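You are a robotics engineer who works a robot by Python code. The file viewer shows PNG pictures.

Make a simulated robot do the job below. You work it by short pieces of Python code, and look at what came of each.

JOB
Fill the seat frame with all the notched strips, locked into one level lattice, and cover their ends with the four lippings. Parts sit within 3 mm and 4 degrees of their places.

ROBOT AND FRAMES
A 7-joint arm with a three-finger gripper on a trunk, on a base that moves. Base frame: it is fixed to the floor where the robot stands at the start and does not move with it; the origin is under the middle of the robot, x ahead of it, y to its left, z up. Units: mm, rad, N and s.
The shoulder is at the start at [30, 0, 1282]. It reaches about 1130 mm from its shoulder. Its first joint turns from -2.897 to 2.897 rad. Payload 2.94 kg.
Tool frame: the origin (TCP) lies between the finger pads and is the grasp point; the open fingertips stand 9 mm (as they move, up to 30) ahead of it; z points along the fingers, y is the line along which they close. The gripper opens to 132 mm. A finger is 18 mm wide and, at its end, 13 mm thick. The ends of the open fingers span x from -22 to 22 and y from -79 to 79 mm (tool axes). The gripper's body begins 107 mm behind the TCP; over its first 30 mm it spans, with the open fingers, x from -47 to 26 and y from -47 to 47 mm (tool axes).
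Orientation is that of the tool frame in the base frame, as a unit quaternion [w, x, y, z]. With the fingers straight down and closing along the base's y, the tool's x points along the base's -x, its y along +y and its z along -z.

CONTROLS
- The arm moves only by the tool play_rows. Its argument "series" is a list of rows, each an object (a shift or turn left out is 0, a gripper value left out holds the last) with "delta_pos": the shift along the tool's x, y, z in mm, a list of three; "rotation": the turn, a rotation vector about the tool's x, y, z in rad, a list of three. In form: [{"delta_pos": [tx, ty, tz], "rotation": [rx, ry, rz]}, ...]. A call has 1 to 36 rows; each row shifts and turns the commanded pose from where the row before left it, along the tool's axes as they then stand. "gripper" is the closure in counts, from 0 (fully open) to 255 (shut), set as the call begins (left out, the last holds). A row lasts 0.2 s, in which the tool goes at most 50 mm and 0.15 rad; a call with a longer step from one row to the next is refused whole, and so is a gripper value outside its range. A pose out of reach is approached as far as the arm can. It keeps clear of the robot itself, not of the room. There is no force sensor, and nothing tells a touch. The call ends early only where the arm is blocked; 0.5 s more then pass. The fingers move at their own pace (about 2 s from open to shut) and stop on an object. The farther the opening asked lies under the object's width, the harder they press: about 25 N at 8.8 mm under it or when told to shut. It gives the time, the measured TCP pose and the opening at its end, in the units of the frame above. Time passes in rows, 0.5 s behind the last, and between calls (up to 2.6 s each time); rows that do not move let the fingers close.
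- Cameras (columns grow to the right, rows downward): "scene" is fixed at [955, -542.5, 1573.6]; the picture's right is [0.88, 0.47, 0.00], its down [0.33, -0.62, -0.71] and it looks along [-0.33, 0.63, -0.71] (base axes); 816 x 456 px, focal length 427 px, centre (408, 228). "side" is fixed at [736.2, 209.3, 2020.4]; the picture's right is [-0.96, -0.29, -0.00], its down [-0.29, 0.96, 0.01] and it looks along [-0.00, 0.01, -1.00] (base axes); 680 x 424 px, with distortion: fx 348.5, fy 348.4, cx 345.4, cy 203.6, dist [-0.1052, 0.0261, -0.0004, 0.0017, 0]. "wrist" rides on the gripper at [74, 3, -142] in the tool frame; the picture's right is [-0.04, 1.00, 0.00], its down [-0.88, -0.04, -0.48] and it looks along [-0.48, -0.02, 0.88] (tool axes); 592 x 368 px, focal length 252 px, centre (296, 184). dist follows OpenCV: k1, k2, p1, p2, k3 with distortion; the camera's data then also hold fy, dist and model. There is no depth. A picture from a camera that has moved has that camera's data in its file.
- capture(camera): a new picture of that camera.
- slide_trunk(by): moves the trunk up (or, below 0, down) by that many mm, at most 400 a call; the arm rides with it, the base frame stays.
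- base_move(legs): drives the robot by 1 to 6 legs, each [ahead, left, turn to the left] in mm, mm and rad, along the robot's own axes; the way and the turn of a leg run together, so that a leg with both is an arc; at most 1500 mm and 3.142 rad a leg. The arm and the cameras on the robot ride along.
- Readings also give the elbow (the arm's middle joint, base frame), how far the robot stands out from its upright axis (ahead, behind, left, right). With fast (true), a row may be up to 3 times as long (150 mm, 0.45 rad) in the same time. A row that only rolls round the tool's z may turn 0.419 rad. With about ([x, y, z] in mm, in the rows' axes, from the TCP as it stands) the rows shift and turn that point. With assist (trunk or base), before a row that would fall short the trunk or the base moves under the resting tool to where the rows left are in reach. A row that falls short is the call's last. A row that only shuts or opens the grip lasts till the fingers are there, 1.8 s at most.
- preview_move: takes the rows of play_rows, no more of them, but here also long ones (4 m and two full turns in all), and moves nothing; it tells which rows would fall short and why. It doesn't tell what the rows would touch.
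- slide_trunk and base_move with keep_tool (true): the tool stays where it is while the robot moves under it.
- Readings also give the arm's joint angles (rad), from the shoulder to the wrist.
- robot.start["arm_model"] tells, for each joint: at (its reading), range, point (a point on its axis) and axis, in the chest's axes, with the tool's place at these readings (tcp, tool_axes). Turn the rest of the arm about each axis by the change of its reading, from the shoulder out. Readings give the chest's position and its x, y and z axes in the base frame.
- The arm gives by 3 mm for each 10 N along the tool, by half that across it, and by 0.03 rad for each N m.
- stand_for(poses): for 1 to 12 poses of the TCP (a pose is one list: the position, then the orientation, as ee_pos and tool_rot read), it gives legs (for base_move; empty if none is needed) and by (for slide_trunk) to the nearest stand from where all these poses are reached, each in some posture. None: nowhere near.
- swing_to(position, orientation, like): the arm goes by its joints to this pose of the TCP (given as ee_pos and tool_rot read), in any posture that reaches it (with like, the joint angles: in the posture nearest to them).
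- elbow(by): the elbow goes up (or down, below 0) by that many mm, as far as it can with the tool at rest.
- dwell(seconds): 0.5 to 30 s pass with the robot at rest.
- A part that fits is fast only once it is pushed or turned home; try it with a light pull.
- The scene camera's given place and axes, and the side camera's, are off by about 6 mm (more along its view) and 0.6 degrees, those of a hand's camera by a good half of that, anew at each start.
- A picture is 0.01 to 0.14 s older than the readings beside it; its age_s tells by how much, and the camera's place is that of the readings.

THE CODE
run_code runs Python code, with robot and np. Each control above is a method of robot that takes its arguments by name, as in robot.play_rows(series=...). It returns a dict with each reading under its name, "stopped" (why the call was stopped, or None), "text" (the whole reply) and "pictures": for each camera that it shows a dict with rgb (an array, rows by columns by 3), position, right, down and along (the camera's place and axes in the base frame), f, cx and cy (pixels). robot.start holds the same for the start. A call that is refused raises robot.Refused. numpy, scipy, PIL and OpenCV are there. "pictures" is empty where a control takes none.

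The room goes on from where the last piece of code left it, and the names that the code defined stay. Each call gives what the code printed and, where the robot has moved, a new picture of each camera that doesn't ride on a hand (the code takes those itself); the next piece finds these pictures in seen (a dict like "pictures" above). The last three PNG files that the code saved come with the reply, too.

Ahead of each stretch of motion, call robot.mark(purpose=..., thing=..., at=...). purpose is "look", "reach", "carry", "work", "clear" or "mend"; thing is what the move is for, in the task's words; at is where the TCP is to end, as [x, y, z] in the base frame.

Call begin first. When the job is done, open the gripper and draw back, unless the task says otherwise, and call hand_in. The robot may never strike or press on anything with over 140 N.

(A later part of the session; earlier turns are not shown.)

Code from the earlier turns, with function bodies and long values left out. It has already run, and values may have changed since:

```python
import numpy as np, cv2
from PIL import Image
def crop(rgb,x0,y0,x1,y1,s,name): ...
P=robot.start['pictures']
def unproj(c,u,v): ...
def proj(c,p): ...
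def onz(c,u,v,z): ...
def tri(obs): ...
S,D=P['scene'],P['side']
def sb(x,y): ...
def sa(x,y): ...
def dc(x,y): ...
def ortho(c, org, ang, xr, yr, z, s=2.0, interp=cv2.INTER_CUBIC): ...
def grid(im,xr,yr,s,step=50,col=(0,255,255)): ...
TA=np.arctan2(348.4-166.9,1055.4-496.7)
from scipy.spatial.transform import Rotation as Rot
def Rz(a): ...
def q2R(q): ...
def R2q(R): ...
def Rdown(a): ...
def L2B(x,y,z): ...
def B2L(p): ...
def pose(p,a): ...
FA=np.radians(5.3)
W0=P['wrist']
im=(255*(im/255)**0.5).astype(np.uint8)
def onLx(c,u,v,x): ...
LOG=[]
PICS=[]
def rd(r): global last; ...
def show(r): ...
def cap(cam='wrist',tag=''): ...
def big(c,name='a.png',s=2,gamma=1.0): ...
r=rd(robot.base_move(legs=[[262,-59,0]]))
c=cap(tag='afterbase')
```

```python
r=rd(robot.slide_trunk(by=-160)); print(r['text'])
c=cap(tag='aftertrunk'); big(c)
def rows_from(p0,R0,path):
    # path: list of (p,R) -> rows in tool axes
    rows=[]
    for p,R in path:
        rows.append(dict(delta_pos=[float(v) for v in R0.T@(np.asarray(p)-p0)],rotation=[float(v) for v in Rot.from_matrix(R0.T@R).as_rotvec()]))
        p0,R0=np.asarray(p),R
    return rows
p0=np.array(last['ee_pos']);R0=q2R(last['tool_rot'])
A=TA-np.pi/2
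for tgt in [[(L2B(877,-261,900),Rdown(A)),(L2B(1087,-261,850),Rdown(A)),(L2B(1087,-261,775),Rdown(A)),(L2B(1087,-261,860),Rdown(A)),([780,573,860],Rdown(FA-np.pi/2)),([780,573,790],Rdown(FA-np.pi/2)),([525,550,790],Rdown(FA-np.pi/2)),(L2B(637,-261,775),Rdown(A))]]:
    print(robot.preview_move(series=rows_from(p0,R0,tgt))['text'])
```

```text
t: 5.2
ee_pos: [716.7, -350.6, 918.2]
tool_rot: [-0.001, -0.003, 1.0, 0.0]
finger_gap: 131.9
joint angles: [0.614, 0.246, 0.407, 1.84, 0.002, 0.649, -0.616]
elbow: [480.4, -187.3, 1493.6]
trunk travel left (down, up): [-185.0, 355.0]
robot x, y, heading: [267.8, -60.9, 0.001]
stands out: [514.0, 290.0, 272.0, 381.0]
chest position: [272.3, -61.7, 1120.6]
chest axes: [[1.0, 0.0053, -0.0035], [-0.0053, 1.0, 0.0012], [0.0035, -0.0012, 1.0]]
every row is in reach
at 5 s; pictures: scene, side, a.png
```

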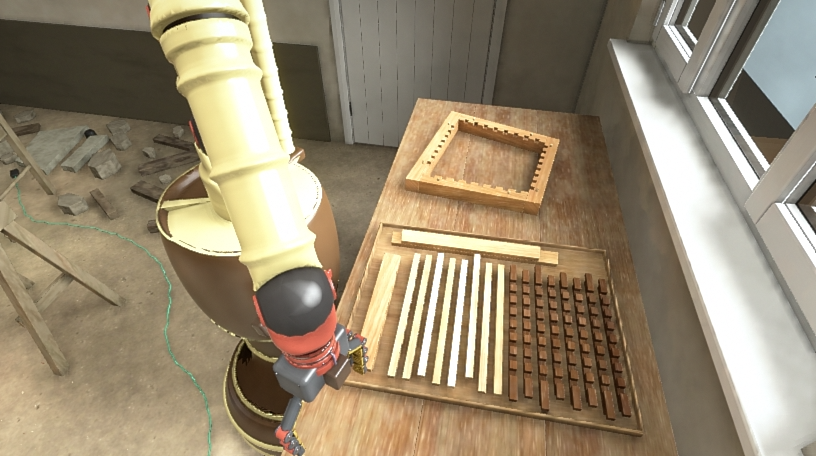

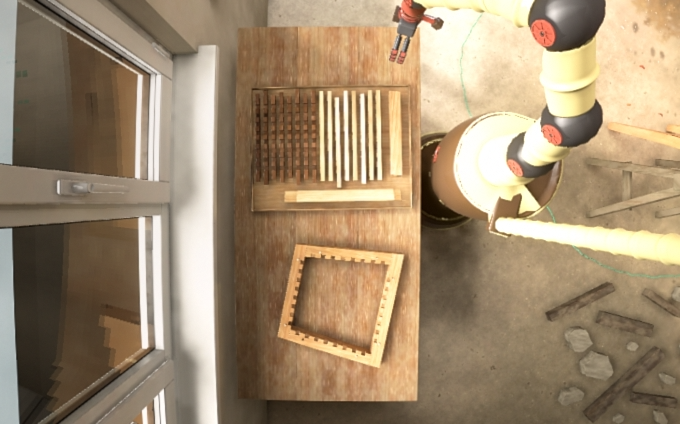

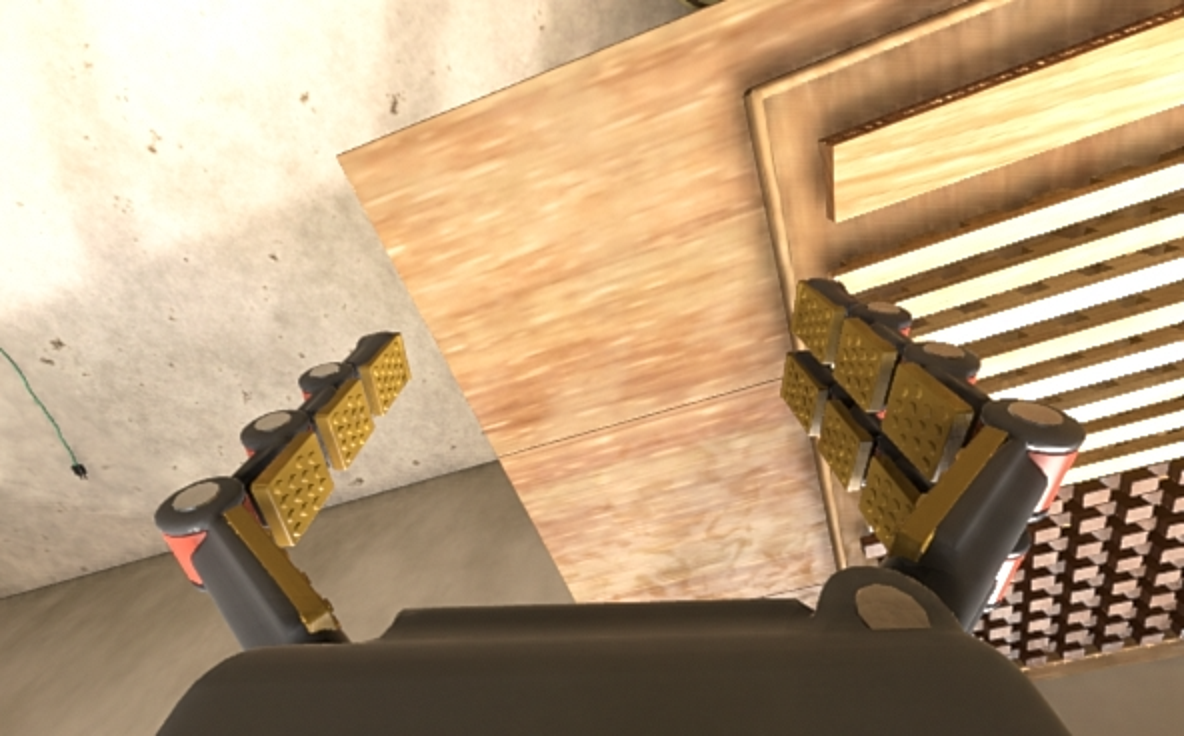

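```python
from scipy.spatial.transform import Slerp
CMD=[np.array(last['ee_pos'],float),q2R(last['tool_rot'])]
def smooth_path(p0,R0,wps,vmax=46.,wmax=0.14,acc=16.,blend=25.,vend=None,rot_span=(0,1)):
    # wps: list of positions, last entry of wps holds (p,R); rounded corners, eased speed
    pts=[np.asarray(p0,float)]+[np.asarray(w,float) for w in wps[0]]; R1=wps[1]
    poly=[pts[0]]
    for i in range(1,len(pts)-1):
        a,b,c=pts[i-1],pts[i],pts[i+1]; la,lb=np.linalg.norm(b-a),np.linalg.norm(c-b)
        bl=blend[i-1] if isinstance(blend,(list,tuple)) else blend
        ra,rb=min(bl,la*0.5),min(bl,lb*0.5)
        s,e=b+(a-b)/la*ra,b+(c-b)/lb*rb
        for t in np.linspace(0,1,12): poly.append((1-t)**2*s+2*t*(1-t)*b+t*t*e)
    poly.append(pts[-1]); poly=np.array(poly)
    sl=np.r_[0,np.cumsum(np.linalg.norm(np.diff(poly,axis=0),axis=1))]; Lt=max(sl[-1],1e-6)
    rv=Rot.from_matrix(R0.T@R1).as_rotvec(); ang=np.linalg.norm(rv)
    for n in range(1,37):
        k=np.arange(1,n+1); prof=np.minimum(np.minimum(k*acc,(n+1-k)*(vend or acc)),vmax).astype(float)
        if prof.sum()<Lt and n<36: continue
        u=np.cumsum(prof)/prof.sum()
        w=np.clip((u-rot_span[0])/(rot_span[1]-rot_span[0]),0,1)
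        if np.max(np.diff(np.r_[0,w]))*ang<=wmax: break
    return [(np.array([np.interp(ui*Lt,sl,poly[:,j]) for j in range(3)]),R0@Rot.from_rotvec(rv*wi).as_matrix()) for ui,wi in zip(u,w)]
def play(path,grip=None,pre=0,post=0,verbose=True):
    rows=[dict(delta_pos=[0,0,0],rotation=[0,0,0]) for _ in range(pre)]+rows_from(CMD[0],CMD[1],path)+[dict(delta_pos=[0,0,0],rotation=[0,0,0]) for _ in range(post)]
    kw={} if grip is None else dict(gripper=int(grip))
    r=rd(robot.play_rows(series=rows,**kw))
    if path: CMD[0],CMD[1]=np.array(path[-1][0]),path[-1][1]
    LOG[-1]['cmd']=(CMD[0].copy(),CMD[1].copy())
    if verbose:
        R=q2R(r['tool_rot'])
        print('rows',len(rows),'t',r['t'],'stopped',r['stopped'],'pos',r['ee_pos'],'err',(np.array(r['ee_pos'])-CMD[0]).round(1),'rot err',Rot.from_matrix(R@CMD[1].T).as_rotvec().round(4),'gap',r['finger_gap'])
    return r
def go(wps,R=None,grip=None,pre=0,post=0,**kw):
    return play(smooth_path(CMD[0],CMD[1],(wps,CMD[1] if R is None else R),**kw),grip,pre,post)
A=TA-np.pi/2-np.radians(0.3)
r=go([L2B(877,-325,890)],Rdown(A),grip=220); print(r['text'])
c=cap(tag='tray1'); big(c,s=2.5)
```

```text
rows 16 t 9.6 stopped None pos [933.6, -37.3, 889.0] err [-0.9  0.8 -1. ] rot err [ 0.0044 -0.0007 -0.0007] gap 17.7
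t: 9.6
ee_pos: [933.6, -37.3, 889.0]
tool_rot: [-0.002, 0.807, -0.59, -0.001]
finger_gap: 17.7
joint angles: [-0.028, 0.531, 0.346, 1.489, 0.007, 0.773, -1.852]
elbow: [608.5, -52.3, 1427.2]
joints allow a turn about the tool's z of: [4.712, -1.047]
trunk travel left (down, up): [-185.0, 355.0]
robot x, y, heading: [267.8, -60.9, 0.001]
stands out: [720.0, 290.0, 275.0, 270.0]
chest position: [274.1, -58.8, 1120.8]
chest axes: [[1.0, 0.0053, -0.0056], [-0.0053, 1.0, -0.001], [0.0056, 0.001, 1.0]]
at 10 s; pictures: scene, side, a.png
```

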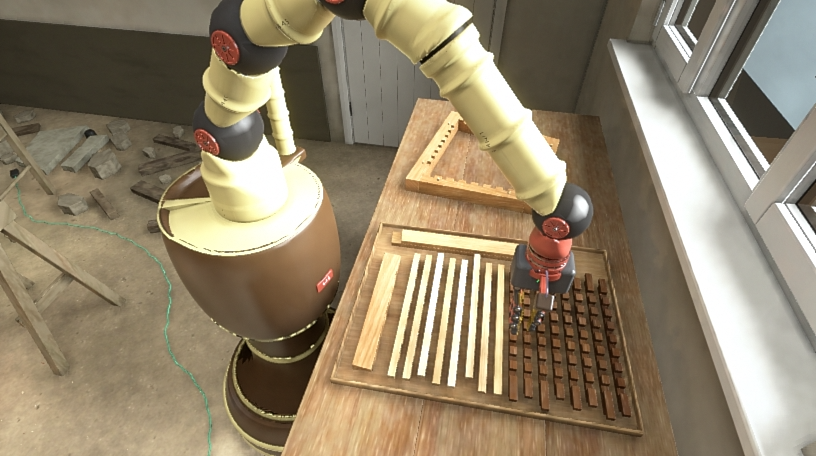

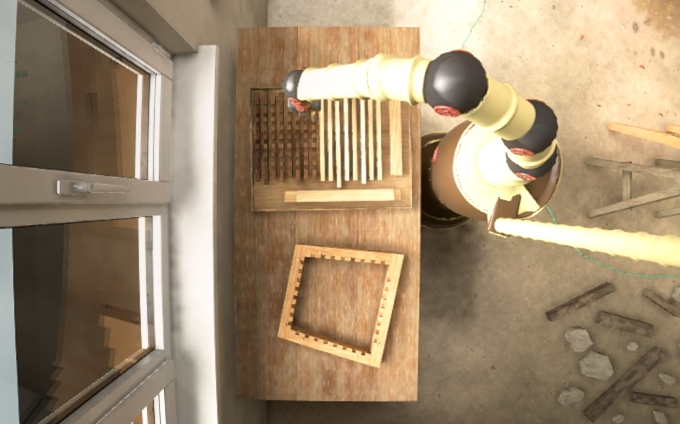

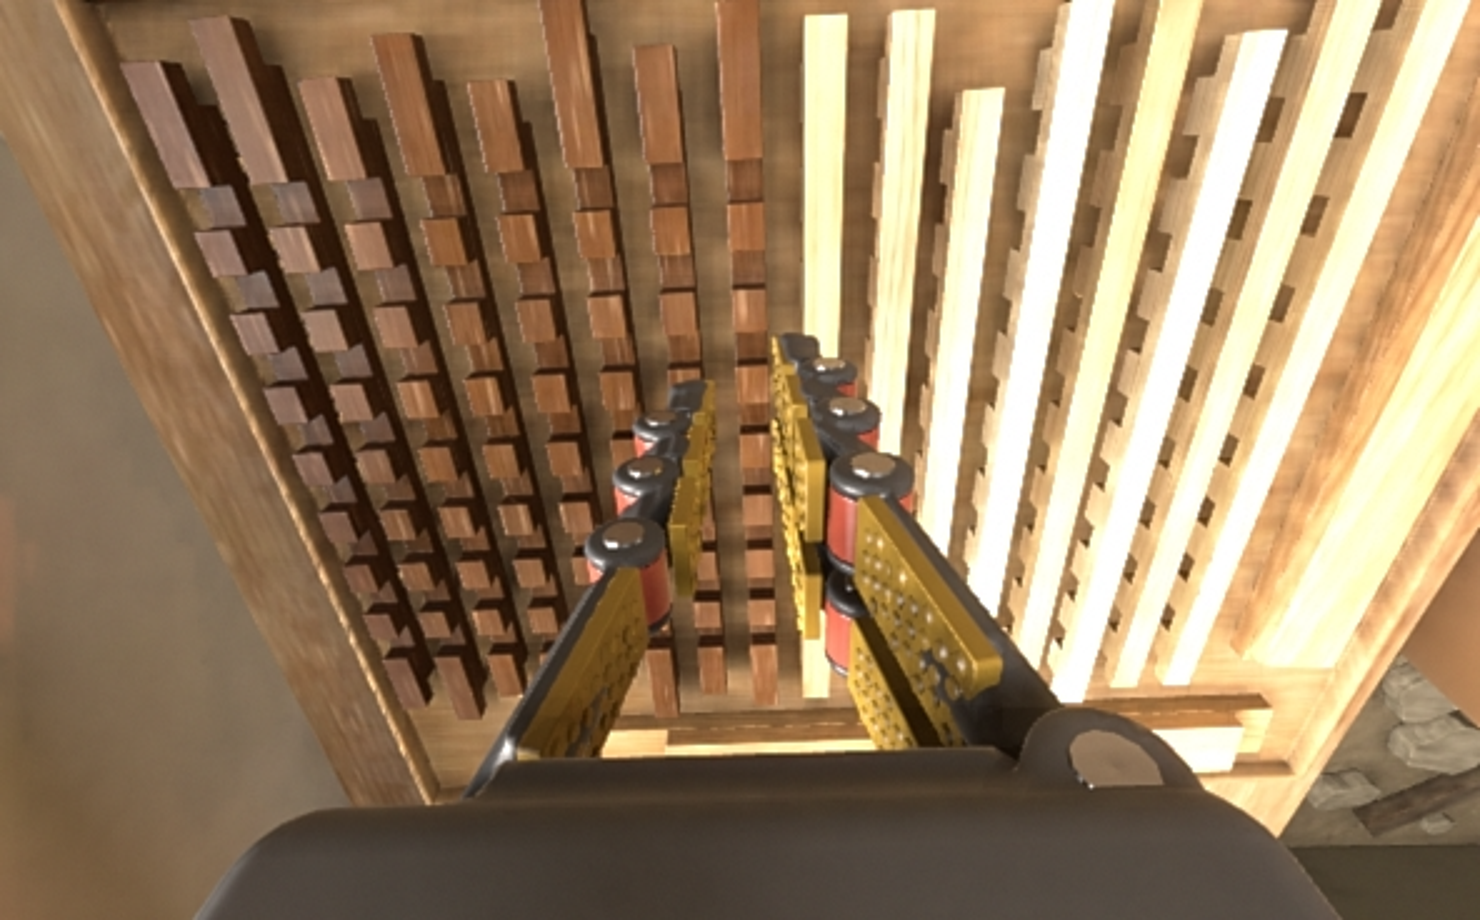

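```python
c1=PICS[-1]
cs=[robot.capture(camera='wrist')['pictures']['wrist'] for i in range(3)]
for k in cs: print(k['position'],k['right'],k['along'],np.abs(k['rgb'].astype(float)-c1['rgb']).mean(), k['age_s'])
def cropg(rgb,x0,y0,x1,y1,s,name,g=1.0):
    im=(255*(rgb[y0:y1,x0:x1]/255.)**g).astype(np.uint8)
    Image.fromarray(im).resize(((x1-x0)*s,(y1-y0)*s),Image.BICUBIC).save(name)
avg=np.mean([k['rgb'] for k in cs]+[c1['rgb']],0)
cropg(avg,30,0,230,130,7,'a.png',0.6)
cropg(avg,340,0,560,140,6,'b.png',1.5)
cropg(avg,220,110,390,280,7,'c.png',0.8)
```

```text
[ 953.9 -108.4 1031.6] [-0.965  -0.2621  0.    ] [-0.1252  0.461  -0.8786] 5.168389517234626 0.108
[ 953.9 -108.4 1031.6] [-0.965  -0.2621  0.    ] [-0.1252  0.461  -0.8786] 9.44665589502546 0.108
[ 953.9 -108.4 1031.6] [-0.965  -0.2621  0.    ] [-0.1252  0.461  -0.8786] 7.790994969153936 0.108
at 10 s; pictures: a.png, b.png, c.png
```

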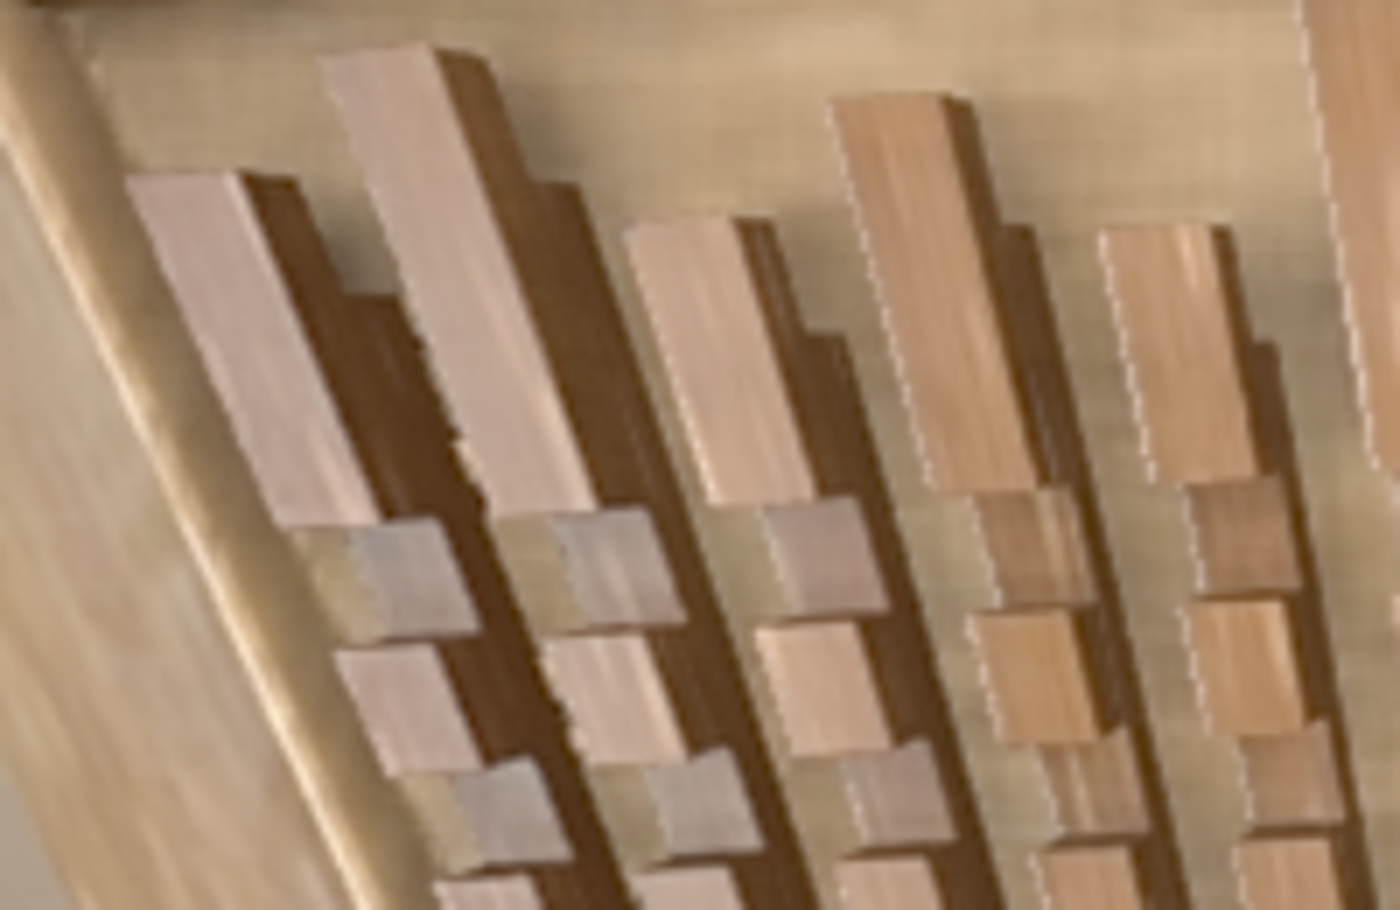

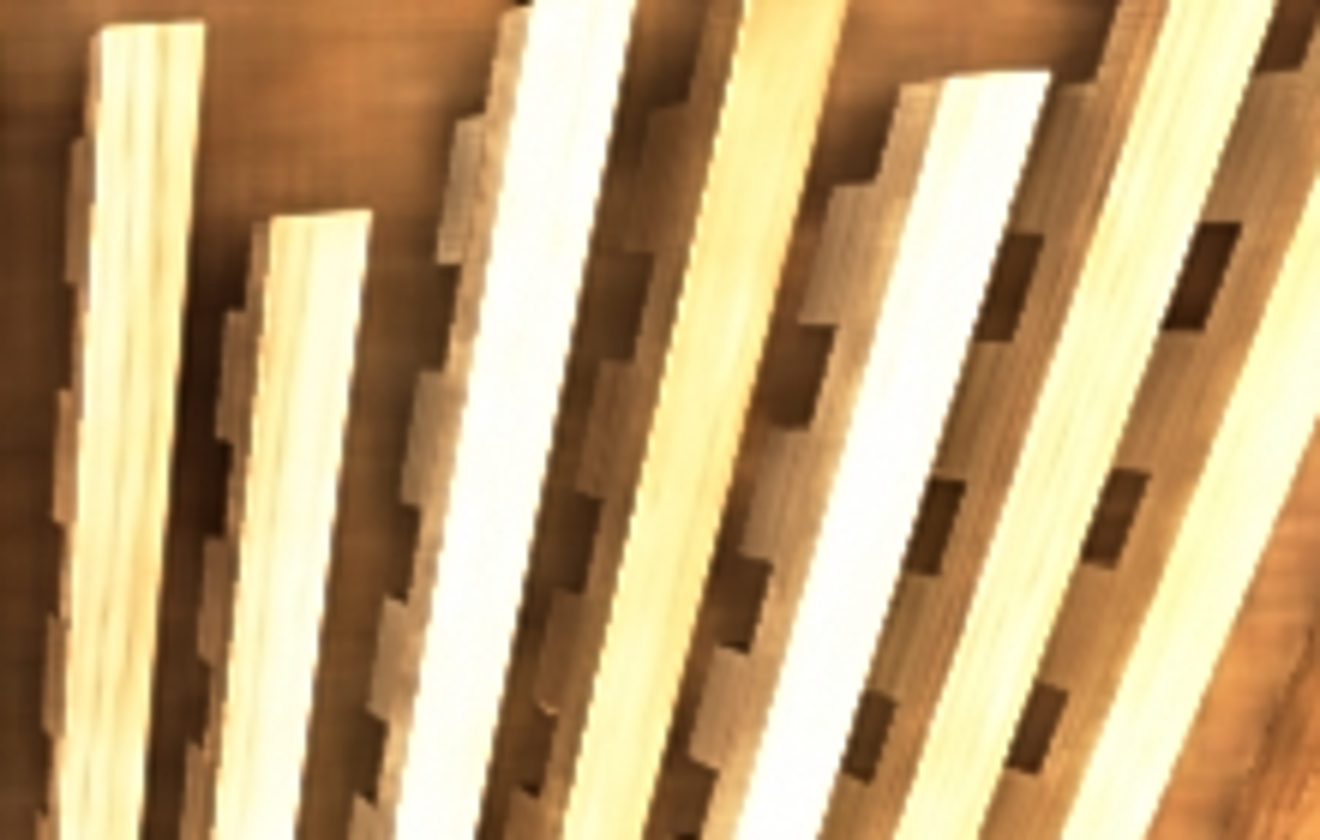

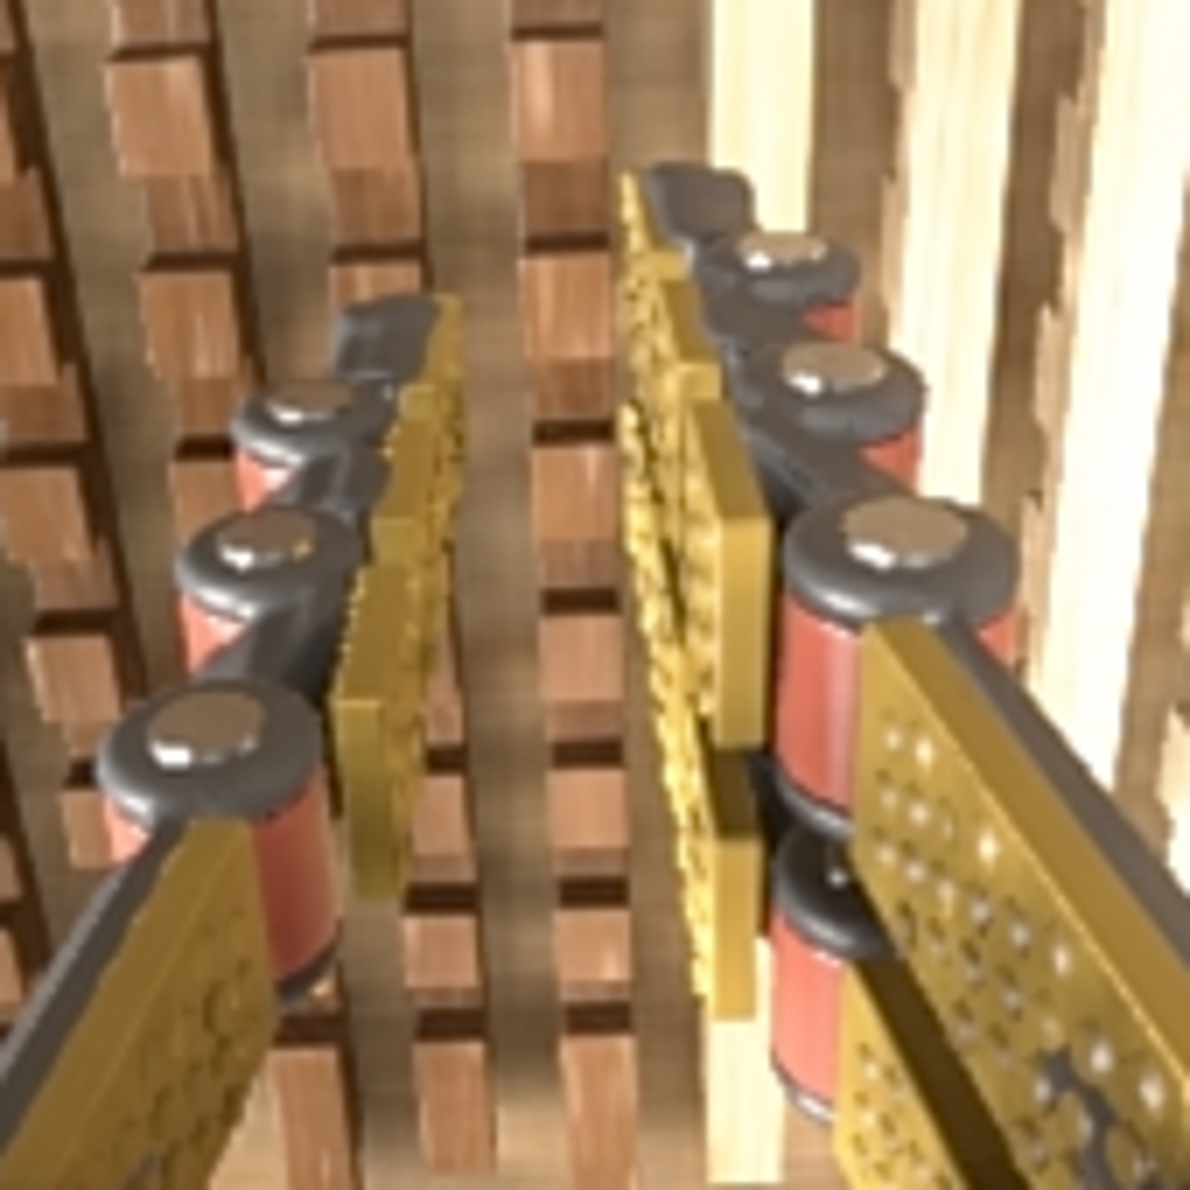

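```python
print([k['rgb'].mean().round(1) for k in cs],c1['rgb'].mean())
c1['rgb']=avg.astype(np.uint8)
xr=(530,1130);yr=(-450,-10)
grid(ortho(c1,(0,0),TA,xr,yr,763,2.4),xr,yr,2.4).save('a.png')
grid(ortho(PICS[0],(0,0),TA,xr,yr,763,2.4),xr,yr,2.4).save('b.png')
grid(ortho(PICS[1],(0,0),TA,xr,yr,763,2.4),xr,yr,2.4).save('c.png')
# hand-eye as given
for c,r in [(P['wrist'],LOG and robot.start),(PICS[0],LOG[0]),(PICS[1],LOG[1]),(PICS[2],LOG[2])]:
    R=q2R(r['tool_rot']); print((R.T@(c['position']-np.array(r['ee_pos']))).round(2),(R.T@c['right']).round(4),(R.T@c['down']).round(4),(R.T@c['along']).round(4))
```

```text
[np.float64(118.4), np.float64(132.9), np.float64(115.7)] 123.5026133470427
[  74.58    3.05 -142.35] [-0.0442  0.999  -0.0018] [-0.8782 -0.0398 -0.4767] [-0.4763 -0.0195  0.8791]
[  73.85    3.44 -143.41] [-0.0442  0.9991 -0.0031] [-0.8784 -0.0403 -0.4763] [-0.4759 -0.0183  0.8793]
[  73.56    3.14 -140.15] [-0.0437  0.9991 -0.002 ] [-0.8782 -0.0394 -0.4767] [-0.4763 -0.0192  0.8791]
[  73.34    1.93 -142.9 ] [-0.043   0.999  -0.0019] [-0.8796 -0.0388 -0.4741] [-0.4738 -0.0187  0.8805]
at 10 s; pictures: a.png, b.png, c.png
```

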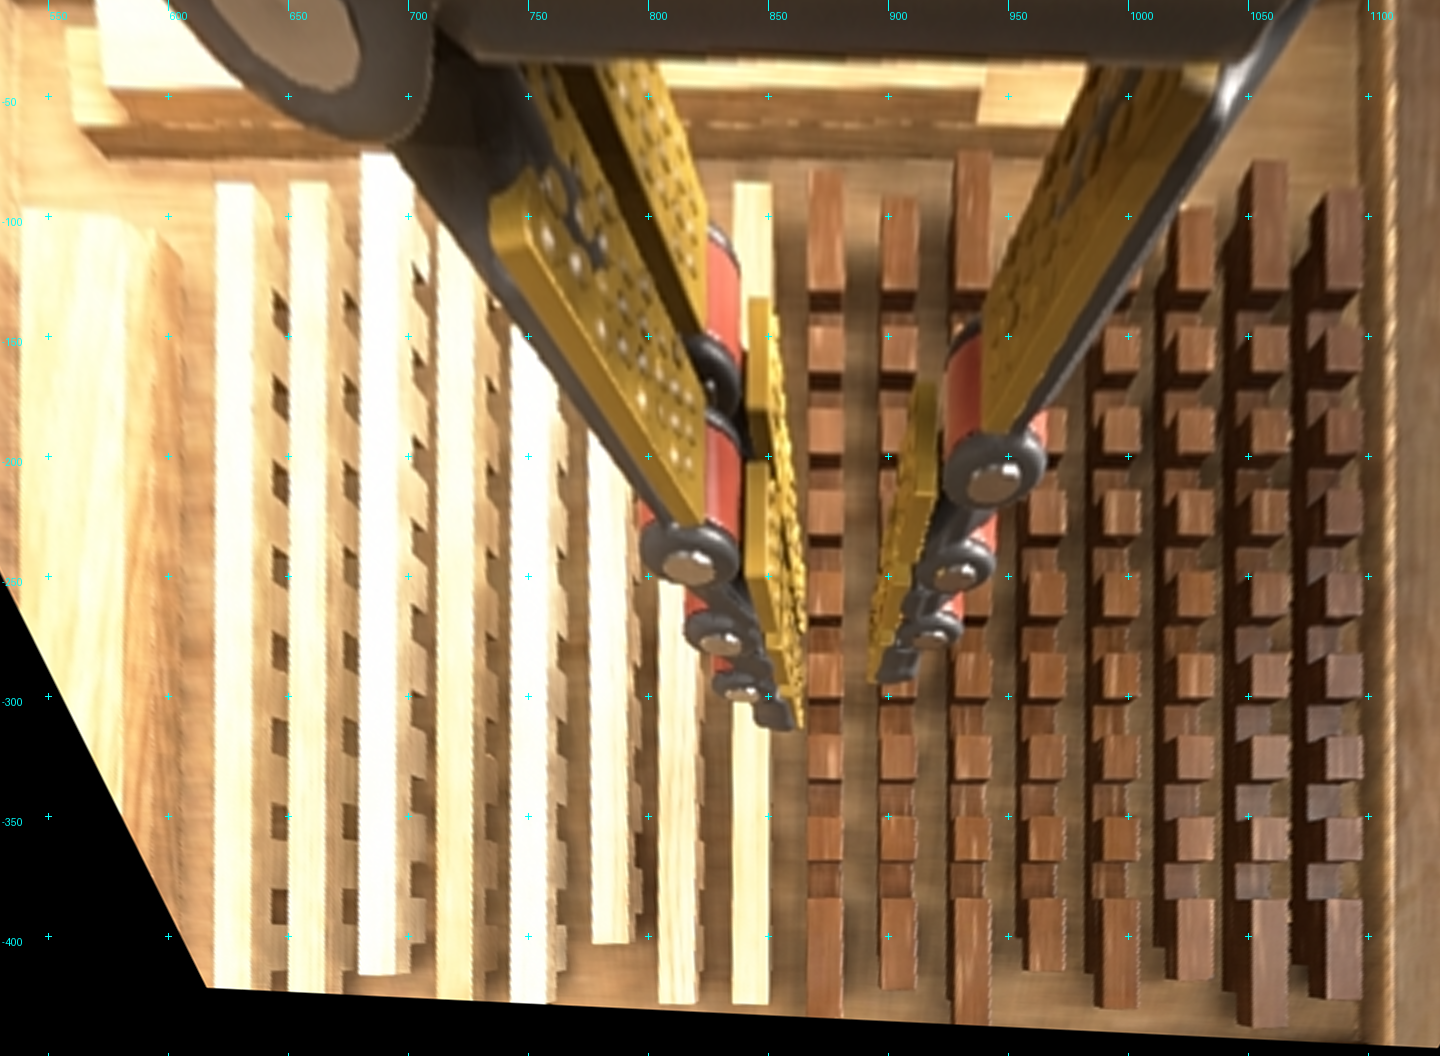

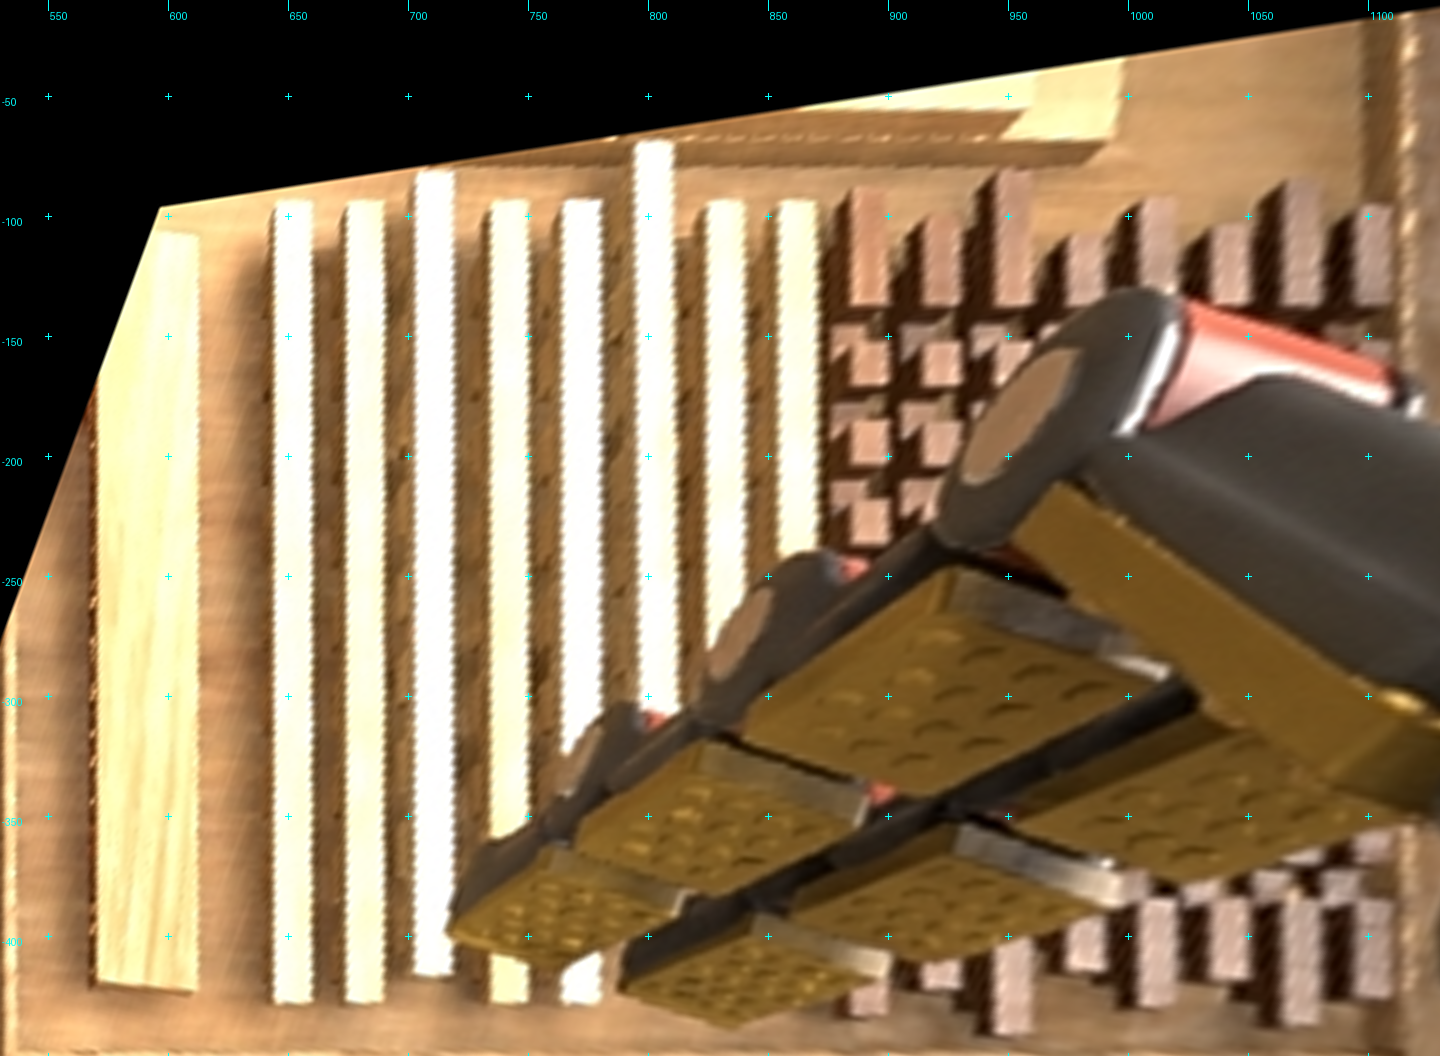

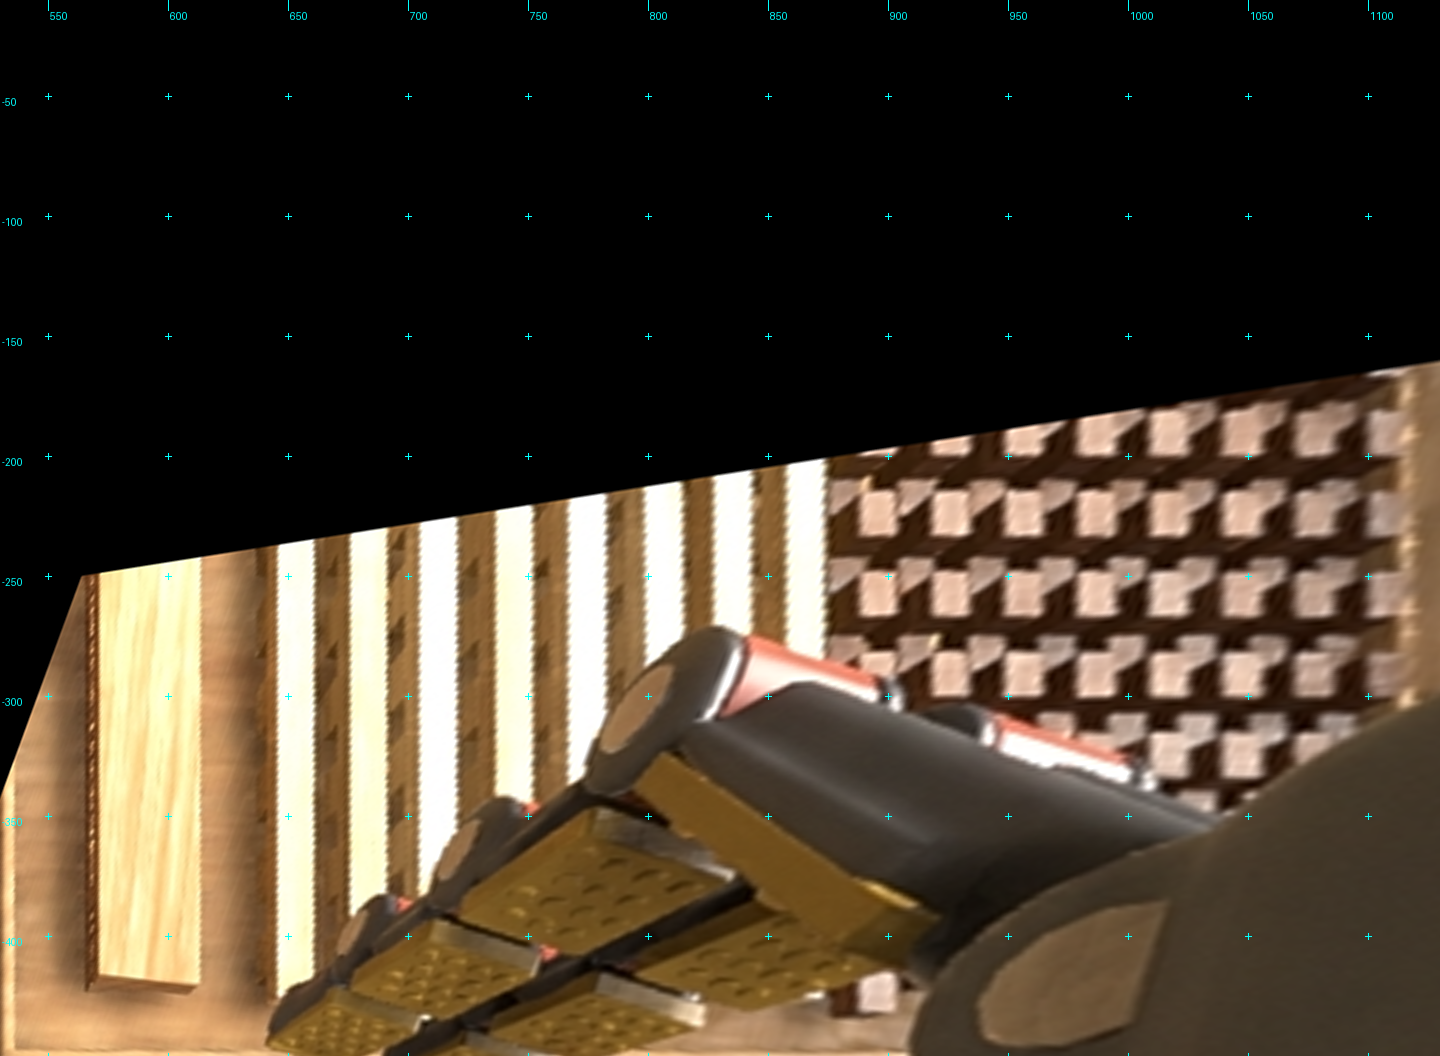

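```python
src=r'''
import numpy as np, cv2
from scipy.spatial.transform import Rotation as Rot
from scipy.spatial import cKDTree
from scipy import ndimage as ndi
from PIL import Image, ImageDraw
def rv2R(v): return cv2.Rodrigues(np.asarray(v,float))[0]
def Rz(a): c,s=np.cos(a),np.sin(a); return np.array([[c,-s,0],[s,c,0],[0,0,1.]])
def orth(M): u,_,v=np.linalg.svd(M); return u@v
HEp=np.array([73.9,2.9,-142.1])
HER=orth(np.array([[-0.0440,0.9990,-0.0022],[-0.8785,-0.0396,-0.4761],[-0.4757,-0.0190,0.8794]]).T)
class Trk:
    def __init__(s,d): s.d=d; s.keys=set()
    def __getitem__(s,k): s.keys.add(k); return s.d.get(k,0.0)
class Dflt:
    def __init__(s,d): s.d=d
    def __getitem__(s,k): return s.d.get(k,0.0)
def v3(p,n): return np.array([p[n+'x'],p[n+'y'],p[n+'z']])
class View:
    def __init__(s,name,c,kind,mask=None):
        s.name=name; s.c=c; s.kind=kind; s.mask=mask
        s.img=np.asarray(c['rgb'],np.float32)
        s.R0=orth(np.stack([c['right'],c['down'],c['along']],1)); s.p0=np.array(c['position'],float)
        if kind=='wrist':
            s.Rt0=s.R0@HER.T; s.pt0=s.p0-s.Rt0@HEp
    def tool(s,p):
        return s.pt0+v3(p,s.name+'.t'), rv2R(v3(p,s.name+'.r'))@s.Rt0
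    def cam(s,p):
        if s.kind=='wrist':
            pt,Rt=s.tool(p)
            return pt+Rt@(HEp+v3(p,'he.t')), Rt@rv2R(v3(p,'he.r'))@HER
        return s.p0+v3(p,s.kind+'.t'), rv2R(v3(p,s.kind+'.r'))@s.R0
    def proj(s,p,X,cam=None):
        C,R=cam or s.cam(p); q=(X-C)@R; z=np.maximum(q[...,2],1e-3); x=q[...,0]/z; y=q[...,1]/z; c=s.c
        f=c['f']*(1+p[s.kind+'.f'])
        if 'dist' in c:
            k1,k2,p1,p2,k3=c['dist']; r2=x*x+y*y; sc=1+k1*r2+k2*r2*r2+k3*r2**3
            x,y=x*sc+2*p1*x*y+p2*(r2+2*x*x), y*sc+p1*(r2+2*y*y)+2*p2*x*y
        elif s.kind=='wrist':
            sc=1+p['wrist.k1']*(x*x+y*y); x=x*sc; y=y*sc
        return np.stack([f*x+c['cx']-.5,f*y+c['cy']-.5],-1)
    def ray(s,p,u,v):
        C,R=s.cam(p); c=s.c; f=c['f']*(1+p[s.kind+'.f'])
        if 'dist' in c:
            K=np.array([[f,0,c['cx']-.5],[0,f,c['cy']-.5],[0,0,1]])
            x,y=cv2.undistortPointsIter(np.array([[[u,v]]],float),K,np.array(c['dist']),None,None,(3,50,1e-9))[0,0]
        else: x,y=(u+.5-c['cx'])/f,(v+.5-c['cy'])/f
        return C,R@np.array([x,y,1.])
def prism(poly,z0,z1):
    poly=np.asarray(poly,float); ctr=poly.mean(0); N=[];d=[]
    for i in range(4):
        a,b=poly[i],poly[(i+1)%4]; n=np.array([b[1]-a[1],a[0]-b[0],0]); n/=np.linalg.norm(n)
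        if n[:2]@(ctr-a)>0: n=-n
        N.append(n); d.append(n[:2]@a)
    N+=[[0,0,1],[0,0,-1]]; d+=[max(z0,z1),-min(z0,z1)]
    return np.array(N,float),np.array(d)
def box(x0,x1,y0,y1,z0,z1): return prism([(x0,y0),(x1,y0),(x1,y1),(x0,y1)],z0,z1)
class Obj:
    # shape(p,solids)-> edges[E,2,3] (and solids); pose keys name.x .y .z .yaw .roll .pitch ; held: pose is in the (flipped) tool frame
    def __init__(s,name,shape,held=False,zkey=None,parent=None): s.name=name; s.shape=shape; s.held=held; s.zkey=zkey; s.parent=parent
    def local(s,p):
        n=s.name; t=np.array([p[n+'.x'],p[n+'.y'],p[n+'.z']+(p[s.zkey] if s.zkey else 0)])
        R=Rz(p[n+'.yaw']); ro,pi=p[n+'.roll'],p[n+'.pitch']
        if ro or pi: R=R@rv2R([ro,pi,0])
        return t,R
    def pose(s,p,view=None):
        t,R=s.local(p)
        if s.held:
            pt,Rt=view.tool(p); Rt=Rt@np.diag([1.,-1,-1]); return pt+Rt@t,Rt@R
        if s.parent is not None:
            a,B=s.parent.pose(p,view); return a+B@t,B@R
        return t,R
def visible(p,view,objs,X):
    C,_=view.cam(p); vis=np.ones(len(X),bool)
    for o in objs:
        t,R=o.pose(p,view); sol=o.shape(p,True); c=(C-t)@R; D=(X-t)@R-c
        L=np.linalg.norm(D,axis=1)
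        for N,d in sol:
            num=(d-0.04)-N@c; den=D@N.T
            with np.errstate(divide='ignore',invalid='ignore'): tt=num/den
            tin=np.where(den<0,tt,-np.inf).max(1); tout=np.where(den>0,tt,np.inf).min(1)
            vis&=~((tin<tout)&(tin<1)&(tout>0))
    return vis
def samples(p,view,objs,step=2.0,margin=1.5):
    out=[]; cam=view.cam(p); H,W=view.img.shape[:2]
    for oi,o in enumerate(objs):
        t,R=o.pose(p,view); E=o.shape(p,False)@R.T+t
        ok=((E-cam[0])@cam[1][:,2]).max(1)>20
        uv=view.proj(p,E,cam); ln=np.minimum(np.linalg.norm(uv[:,1]-uv[:,0],axis=1),1500)
        ei=[];tt=[]
        for e in np.where(ok&(ln>0.5))[0]:
            n=max(1,int(ln[e]/0.7)); ei.append(np.full(n,e)); tt.append((np.arange(n)+.5)/n)
        if not ei: continue
        ei=np.concatenate(ei);tt=np.concatenate(tt)
        X=E[ei,0]+(E[ei,1]-E[ei,0])*tt[:,None]; u=view.proj(p,X,cam)
        dX=E[ei,1]-E[ei,0]; dX/=np.linalg.norm(dX,axis=1)[:,None]
        tg=view.proj(p,X+dX*0.1,cam)-u; tg/=np.linalg.norm(tg,axis=1)[:,None]+1e-12
        k=(u[:,0]>2)&(u[:,0]<W-3)&(u[:,1]>2)&(u[:,1]<H-3)&((X-cam[0])@cam[1][:,2]>20)
        if view.mask is not None:
            k[k]&=~view.mask[np.round(u[k,1]).astype(int),np.round(u[k,0]).astype(int)]
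        out.append((np.full(k.sum(),oi),ei[k],tt[k],X[k],u[k],tg[k]))
    if not out: return None
    oi,ei,tt,X,u,tg=[np.concatenate(a) for a in zip(*out)]
    k=visible(p,view,objs,X)
    return [a[k] for a in (oi,ei,tt,X,u,tg)]
def measure(p,view,objs,rad=2.0,clear=2.3,thr=5.0,sub=3,only=None):
    s=samples(p,view,objs)
    if s is None or len(s[0])==0: return []
    oi,ei,tt,X,u,tg=s; nr=np.stack([-tg[:,1],tg[:,0]],1)
    idx=np.arange(len(u))[::sub]
    if only is not None: idx=idx[np.isin(oi[idx],[objs.index(o) for o in only])]
    tree=cKDTree(u); dd,jj=tree.query(u[idx],k=min(24,len(u)),distance_upper_bound=clear+1.0)
    ok=np.isfinite(dd); jj=np.where(ok,jj,0); dv=u[jj]-u[idx][:,None]
    dn=np.abs((dv*nr[idx][:,None]).sum(-1)); dt=np.abs((dv*tg[idx][:,None]).sum(-1))
    idx=idx[~(ok&(dn>0.3)&(dn<clear)&(dt<1.3)).any(1)]
    if len(idx)==0: return []
    off=np.arange(-rad-1.5,rad+1.51,0.25)
    if not hasattr(view,'coef'): view.coef=[ndi.spline_filter(view.img[...,c],3,mode='nearest') for c in range(3)]
    prof=0
    for a in (-0.8,0,0.8):
        Q=u[idx][:,None]+nr[idx][:,None]*off[None,:,None]+a*tg[idx][:,None]
        prof=prof+np.stack([ndi.map_coordinates(view.coef[c],[Q[...,1],Q[...,0]],order=3,prefilter=False,mode='nearest') for c in range(3)],-1)/3
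    g=ndi.gaussian_filter1d(prof,1.6,axis=1,order=1,mode='nearest')/0.25
    m=np.sqrt((g**2).mean(-1))
    pk=np.zeros_like(m,bool); pk[:,1:-1]=(m[:,1:-1]>m[:,:-2])&(m[:,1:-1]>=m[:,2:]); pk&=np.abs(off)<=rad
    sc=np.where(pk,m*np.exp(-0.5*(off/(rad*0.8))**2),0); j=np.clip(sc.argmax(1),1,len(off)-2); r=np.arange(len(idx))
    a,b,c=m[r,j-1],m[r,j],m[r,j+1]; d=off[j]+0.25*np.clip(0.5*(a-c)/np.minimum(a-2*b+c,-1e-9),-1,1)
    ok=(sc[r,j]>0)&(b>thr); sg=np.sign(g[r,j].mean(-1))
    hi=np.maximum(prof[r,np.clip(j+5,0,len(off)-1)].mean(-1),prof[r,np.clip(j-5,0,len(off)-1)].mean(-1))
    sat=np.clip((hi-215)/35,0,1)
    wt=np.clip(b/18,0.2,1.0)
    G=[]
    for k in np.unique(oi[idx]):
        z=ok&(oi[idx]==k); i=idx[z]
        if len(i): G.append(dict(view=view,obj=objs[k],e=ei[i],t=tt[i],uv=u[i]+nr[i]*d[z][:,None],n=nr[i],sg=sg[z],w=wt[z],sat=sat[z]))
    return G
def gres(p,g):
    o,v=g['obj'],g['view']; t,R=o.pose(p,v); E=o.shape(p,False)
    X=E[g['e'],0]+(E[g['e'],1]-E[g['e'],0])*g['t'][:,None]
    return ((v.proj(p,X@R.T+t)-g['uv'])*g['n']).sum(1)-g['sg']*(p[v.kind+'.b']+p[v.kind+'.bs']*g['sat'])
def solve(par,G,free,iters=3,sig=0.25,extra=(),infl=2.0):
    # free: name->(prior mean, prior sd)
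    names=list(free); ix={n:i for i,n in enumerate(names)}; n=len(names)
    mu=np.array([free[k][0] for k in names],float); sd=np.array([free[k][1] for k in names],float)
    for k in names: par.setdefault(k,0.0)
    for it in range(iters):
        x=np.array([par[k] for k in names]); Hm=np.diag(1/sd**2); b=(mu-x)/sd**2; allr=[]
        for g in list(G)+list(extra):
            fn=g.get('fn',gres)
            T=Trk(par); r=fn(T,g); ks=[k for k in T.keys if k in ix]
            if 'fn' in g: w=np.ones(len(r))
            else:
                s_=sig*g['view'].__dict__.get('sig',1.0); w=g['w']**2/(1+(r/(1.5*s_))**2)/(s_*infl)**2; allr.append(r); g['r']=r
            if not ks: continue
            J=np.zeros((len(r),len(ks))); Dp=Dflt(par)
            for j,k in enumerate(ks):
                h=1e-5; o=par[k]; par[k]=o+h; J[:,j]=(fn(Dp,g)-r)/h; par[k]=o
            ii=np.array([ix[k] for k in ks]); Hm[np.ix_(ii,ii)]+=J.T@(J*w[:,None]); b[ii]-=J.T@(w*r)
        dx=np.linalg.solve(Hm,b)
        for k,v in zip(names,x+dx): par[k]=float(v)
    allr=np.concatenate(allr) if allr else np.zeros(1)
    return dict(zip(names,np.sqrt(np.diag(np.linalg.inv(Hm))))),len(allr),1.48*np.median(np.abs(allr))
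def overlay(par,view,objs,name,s=2.5,roi=None,gamma=1.0,G=None):
    p=Dflt(par); H,W=view.img.shape[:2]; x0,y0,x1,y1=roi or (0,0,W,H)
    im=(255*(view.img[y0:y1,x0:x1]/255.)**gamma).astype(np.uint8)
    I=Image.fromarray(im).resize((int((x1-x0)*s),int((y1-y0)*s)),Image.BICUBIC); d=ImageDraw.Draw(I)
    sm=samples(p,view,objs)
    if sm is not None:
        for u,v in sm[4]: d.point(((u+.5-x0)*s-.5,(v+.5-y0)*s-.5),fill=(0,90,255))
    for g in (G or []):
        if g['view'] is view:
            for u,v in g['uv']: a,b=(u+.5-x0)*s-.5,(v+.5-y0)*s-.5; d.ellipse([a-1,b-1,a+1,b+1],fill=(0,200,0))
    if name: I.save(name)
    return I
def extrude(prof,w):
    prof=np.asarray(prof,float); n=len(prof); A=np.zeros((n,3)); A[:,0]=prof[:,0]; A[:,2]=prof[:,1]
    a=A+[0,-w/2,0]; b=A+[0,w/2,0]
    return np.concatenate([np.stack([a,np.roll(a,-1,0)],1),np.stack([b,np.roll(b,-1,0)],1),np.stack([a,b],1)])
K8=np.arange(8)-3.5
def dark_shape(i):
    def f(p,sol):
        L=p['dL0']-p['dLs']*i; w=p['w']; h=p['h']; hn=p['dhn']; nw=p['dnw']; e=p['de']; ht=p['dht']; c=K8*p['dp']
        if sol:
            xs=np.r_[-L/2,np.stack([c-nw/2,c+nw/2],1).ravel(),L/2].reshape(-1,2)
            return [box(a,b,-w/2,w/2,-max(hn,ht) if 0<k<8 else -ht,0) for k,(a,b) in enumerate(xs)]+[box(-L/2+e,L/2-e,-w/2,w/2,-h,-hn),box(-L/2+e,xs[0,1],-w/2,w/2,-h,0),box(xs[8,0],L/2-e,-w/2,w/2,-h,0)]
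        pr=[(-L/2,0)]
        for x in c: pr+=[(x-nw/2,0),(x-nw/2,-hn),(x+nw/2,-hn),(x+nw/2,0)]
        pr+=[(L/2,0),(L/2,-ht),(L/2-e,-ht),(L/2-e,-h),(-L/2+e,-h),(-L/2+e,-ht),(-L/2,-ht)]
        return extrude(pr,w)
    return f
def pale_shape(p,sol):
    L=p['pL']; w=p['pw']; h=p['h']; hn=p['phn']; nw=p['pnw']; e=p['pe']; ht=p['pht']; c=K8*p['pp']+p['poff']
    if sol:
        xs=np.r_[-L/2+e,np.stack([c-nw/2,c+nw/2],1).ravel(),L/2-e].reshape(-1,2)
        return [box(a,b,-w/2,w/2,-h,0) for a,b in xs]+[box(-L/2,L/2,-w/2,w/2,-min(ht,hn),0)]
    pr=[(L/2,0),(-L/2,0),(-L/2,-ht),(-L/2+e,-ht),(-L/2+e,-h)]
    for x in c: pr+=[(x-nw/2,-h),(x-nw/2,-hn),(x+nw/2,-hn),(x+nw/2,-h)]
    pr+=[(L/2-e,-h),(L/2-e,-ht),(L/2,-ht)]
    return extrude(pr,w)
def polymask(polys,shape=(368,592),dil=3):
    m=np.zeros(shape,np.uint8)
    for q in polys: cv2.fillPoly(m,[np.round(np.array(q)).astype(np.int32)],1)
    return cv2.dilate(m,np.ones((2*dil+1,2*dil+1),np.uint8))>0
'''
open('fit.py','w').write(src)
import importlib,sys; sys.path.insert(0,'.'); import fit; importlib.reload(fit)
from fit import *
MOPEN=polymask([np.array(q)/2 for q in [[(150,736),(240,650),(195,575),(155,515),(180,480),(240,440),(250,410),(298,385),(305,365),(345,355),(370,332),(402,331),(412,378),(385,415),(375,430),(345,470),(333,495),(295,548),(335,610),(345,640),(385,638),(400,607),(815,595),(835,568),(885,562),(862,520),(858,488),(848,492),(820,450),(780,395),(785,352),(800,352),(790,335),(797,282),(830,277),(860,300),(905,305),(915,338),(965,342),(985,395),(1050,398),(1086,430),(1065,490),(1030,520),(1030,560),(1000,610),(980,630),(1030,670),(1075,736)]]])
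MNAR=polymask([np.array(q)/2.5 for q in [[(195,920),(260,830),(320,808),(465,797),(505,740),(592,590),(585,545),(600,522),(618,515),(613,475),(636,455),(632,420),(668,405),(670,384),(714,378),(716,440),(712,510),(695,595),(672,600),(670,625),(645,645),(603,757),(875,750),(848,680),(825,670),(822,640),(803,640),(770,440),(770,333),(815,333),(822,355),(855,365),(858,395),(880,410),(880,448),(912,465),(915,510),(1055,705),(1120,712),(1200,785),(1270,825),(1340,920)]]])
c_=[S,D,P['wrist'],PICS[0],PICS[1],PICS[2]]
VS=View('S0',S,'scene'); VD=View('D0',D,'side')
VS.sig=1.2;VD.sig=1.2
VW=[View('w0',P['wrist'],'wrist',MOPEN),View('w1',PICS[0],'wrist',MOPEN),View('w2',PICS[1],'wrist',MOPEN),View('w3',PICS[2],'wrist',MNAR)]
for v,r in zip(VW,[robot.start]+LOG[:3]): print(v.pt0.round(1),r['ee_pos'],Rot.from_matrix(v.Rt0@q2R(r['tool_rot']).T).as_rotvec().round(4))
ROW={'D1':2,'D2':5,'D3':0,'D4':7,'D5':3,'D6':6,'D7':1,'D8':4}
par=dict(w=14.,pw=14.,h=20.,dhn=10.,dnw=14.5,de=14.,dht=10.,dp=33.,dL0=358.,dLs=7.4,pL=332.,phn=10.,pnw=14.5,pe=14.,pht=10.,pp=36.,poff=0.,ztray=769.)
TR={}
# first guess: read off view w3 at z=763 and scale about its camera
cw=B2L(PICS[2]['position']); k=(cw[2]-769)/(cw[2]-763)
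xs=[627.5,658.5,689.5,720.5,751.5,781.5,812.5,843.3,874,904.5,935.5,966,997,1027.5,1058.5,1089.5]
ys=[-257,-257,-245,-257,-257,-232.5,-257,-257]+[-257.5]*8
for i in range(16):
    n='P%d'%(i+1) if i<8 else 'D%d'%(i-7)
    TR[n]=Obj(n,pale_shape if i<8 else dark_shape(ROW[n]),zkey='ztray')
    b=L2B(cw[0]+(xs[i]-cw[0])*k,cw[1]+(ys[i]-cw[1])*k,0); par[n+'.x'],par[n+'.y']=b[0],b[1]; par[n+'.yaw']=TA-np.pi/2+(0.008 if n=='P6' else 0)
par.update(dL0=360,dLs=7.4,pL=334,dp=33.2)
overlay(par,VW[3],list(TR.values()),'a.png')
```

```text
[ 446.9 -293.8 1077.9] [447.5, -293.9, 1077.6] [-0.0004 -0.0006 -0.0003]
[ 717.8 -350.9 1077.8] [717.7, -351.5, 1076.5] [ 0.0009 -0.0003 -0.0002]
[ 717.1 -350.4  916.3] [716.7, -350.6, 918.2] [-0.0002 -0.0006  0.0002]
[934.4 -36.8 889.6] [933.6, -37.3, 889.0] [-0.0021 -0.0009  0.0009]
at 10 s; pictures: a.png
```

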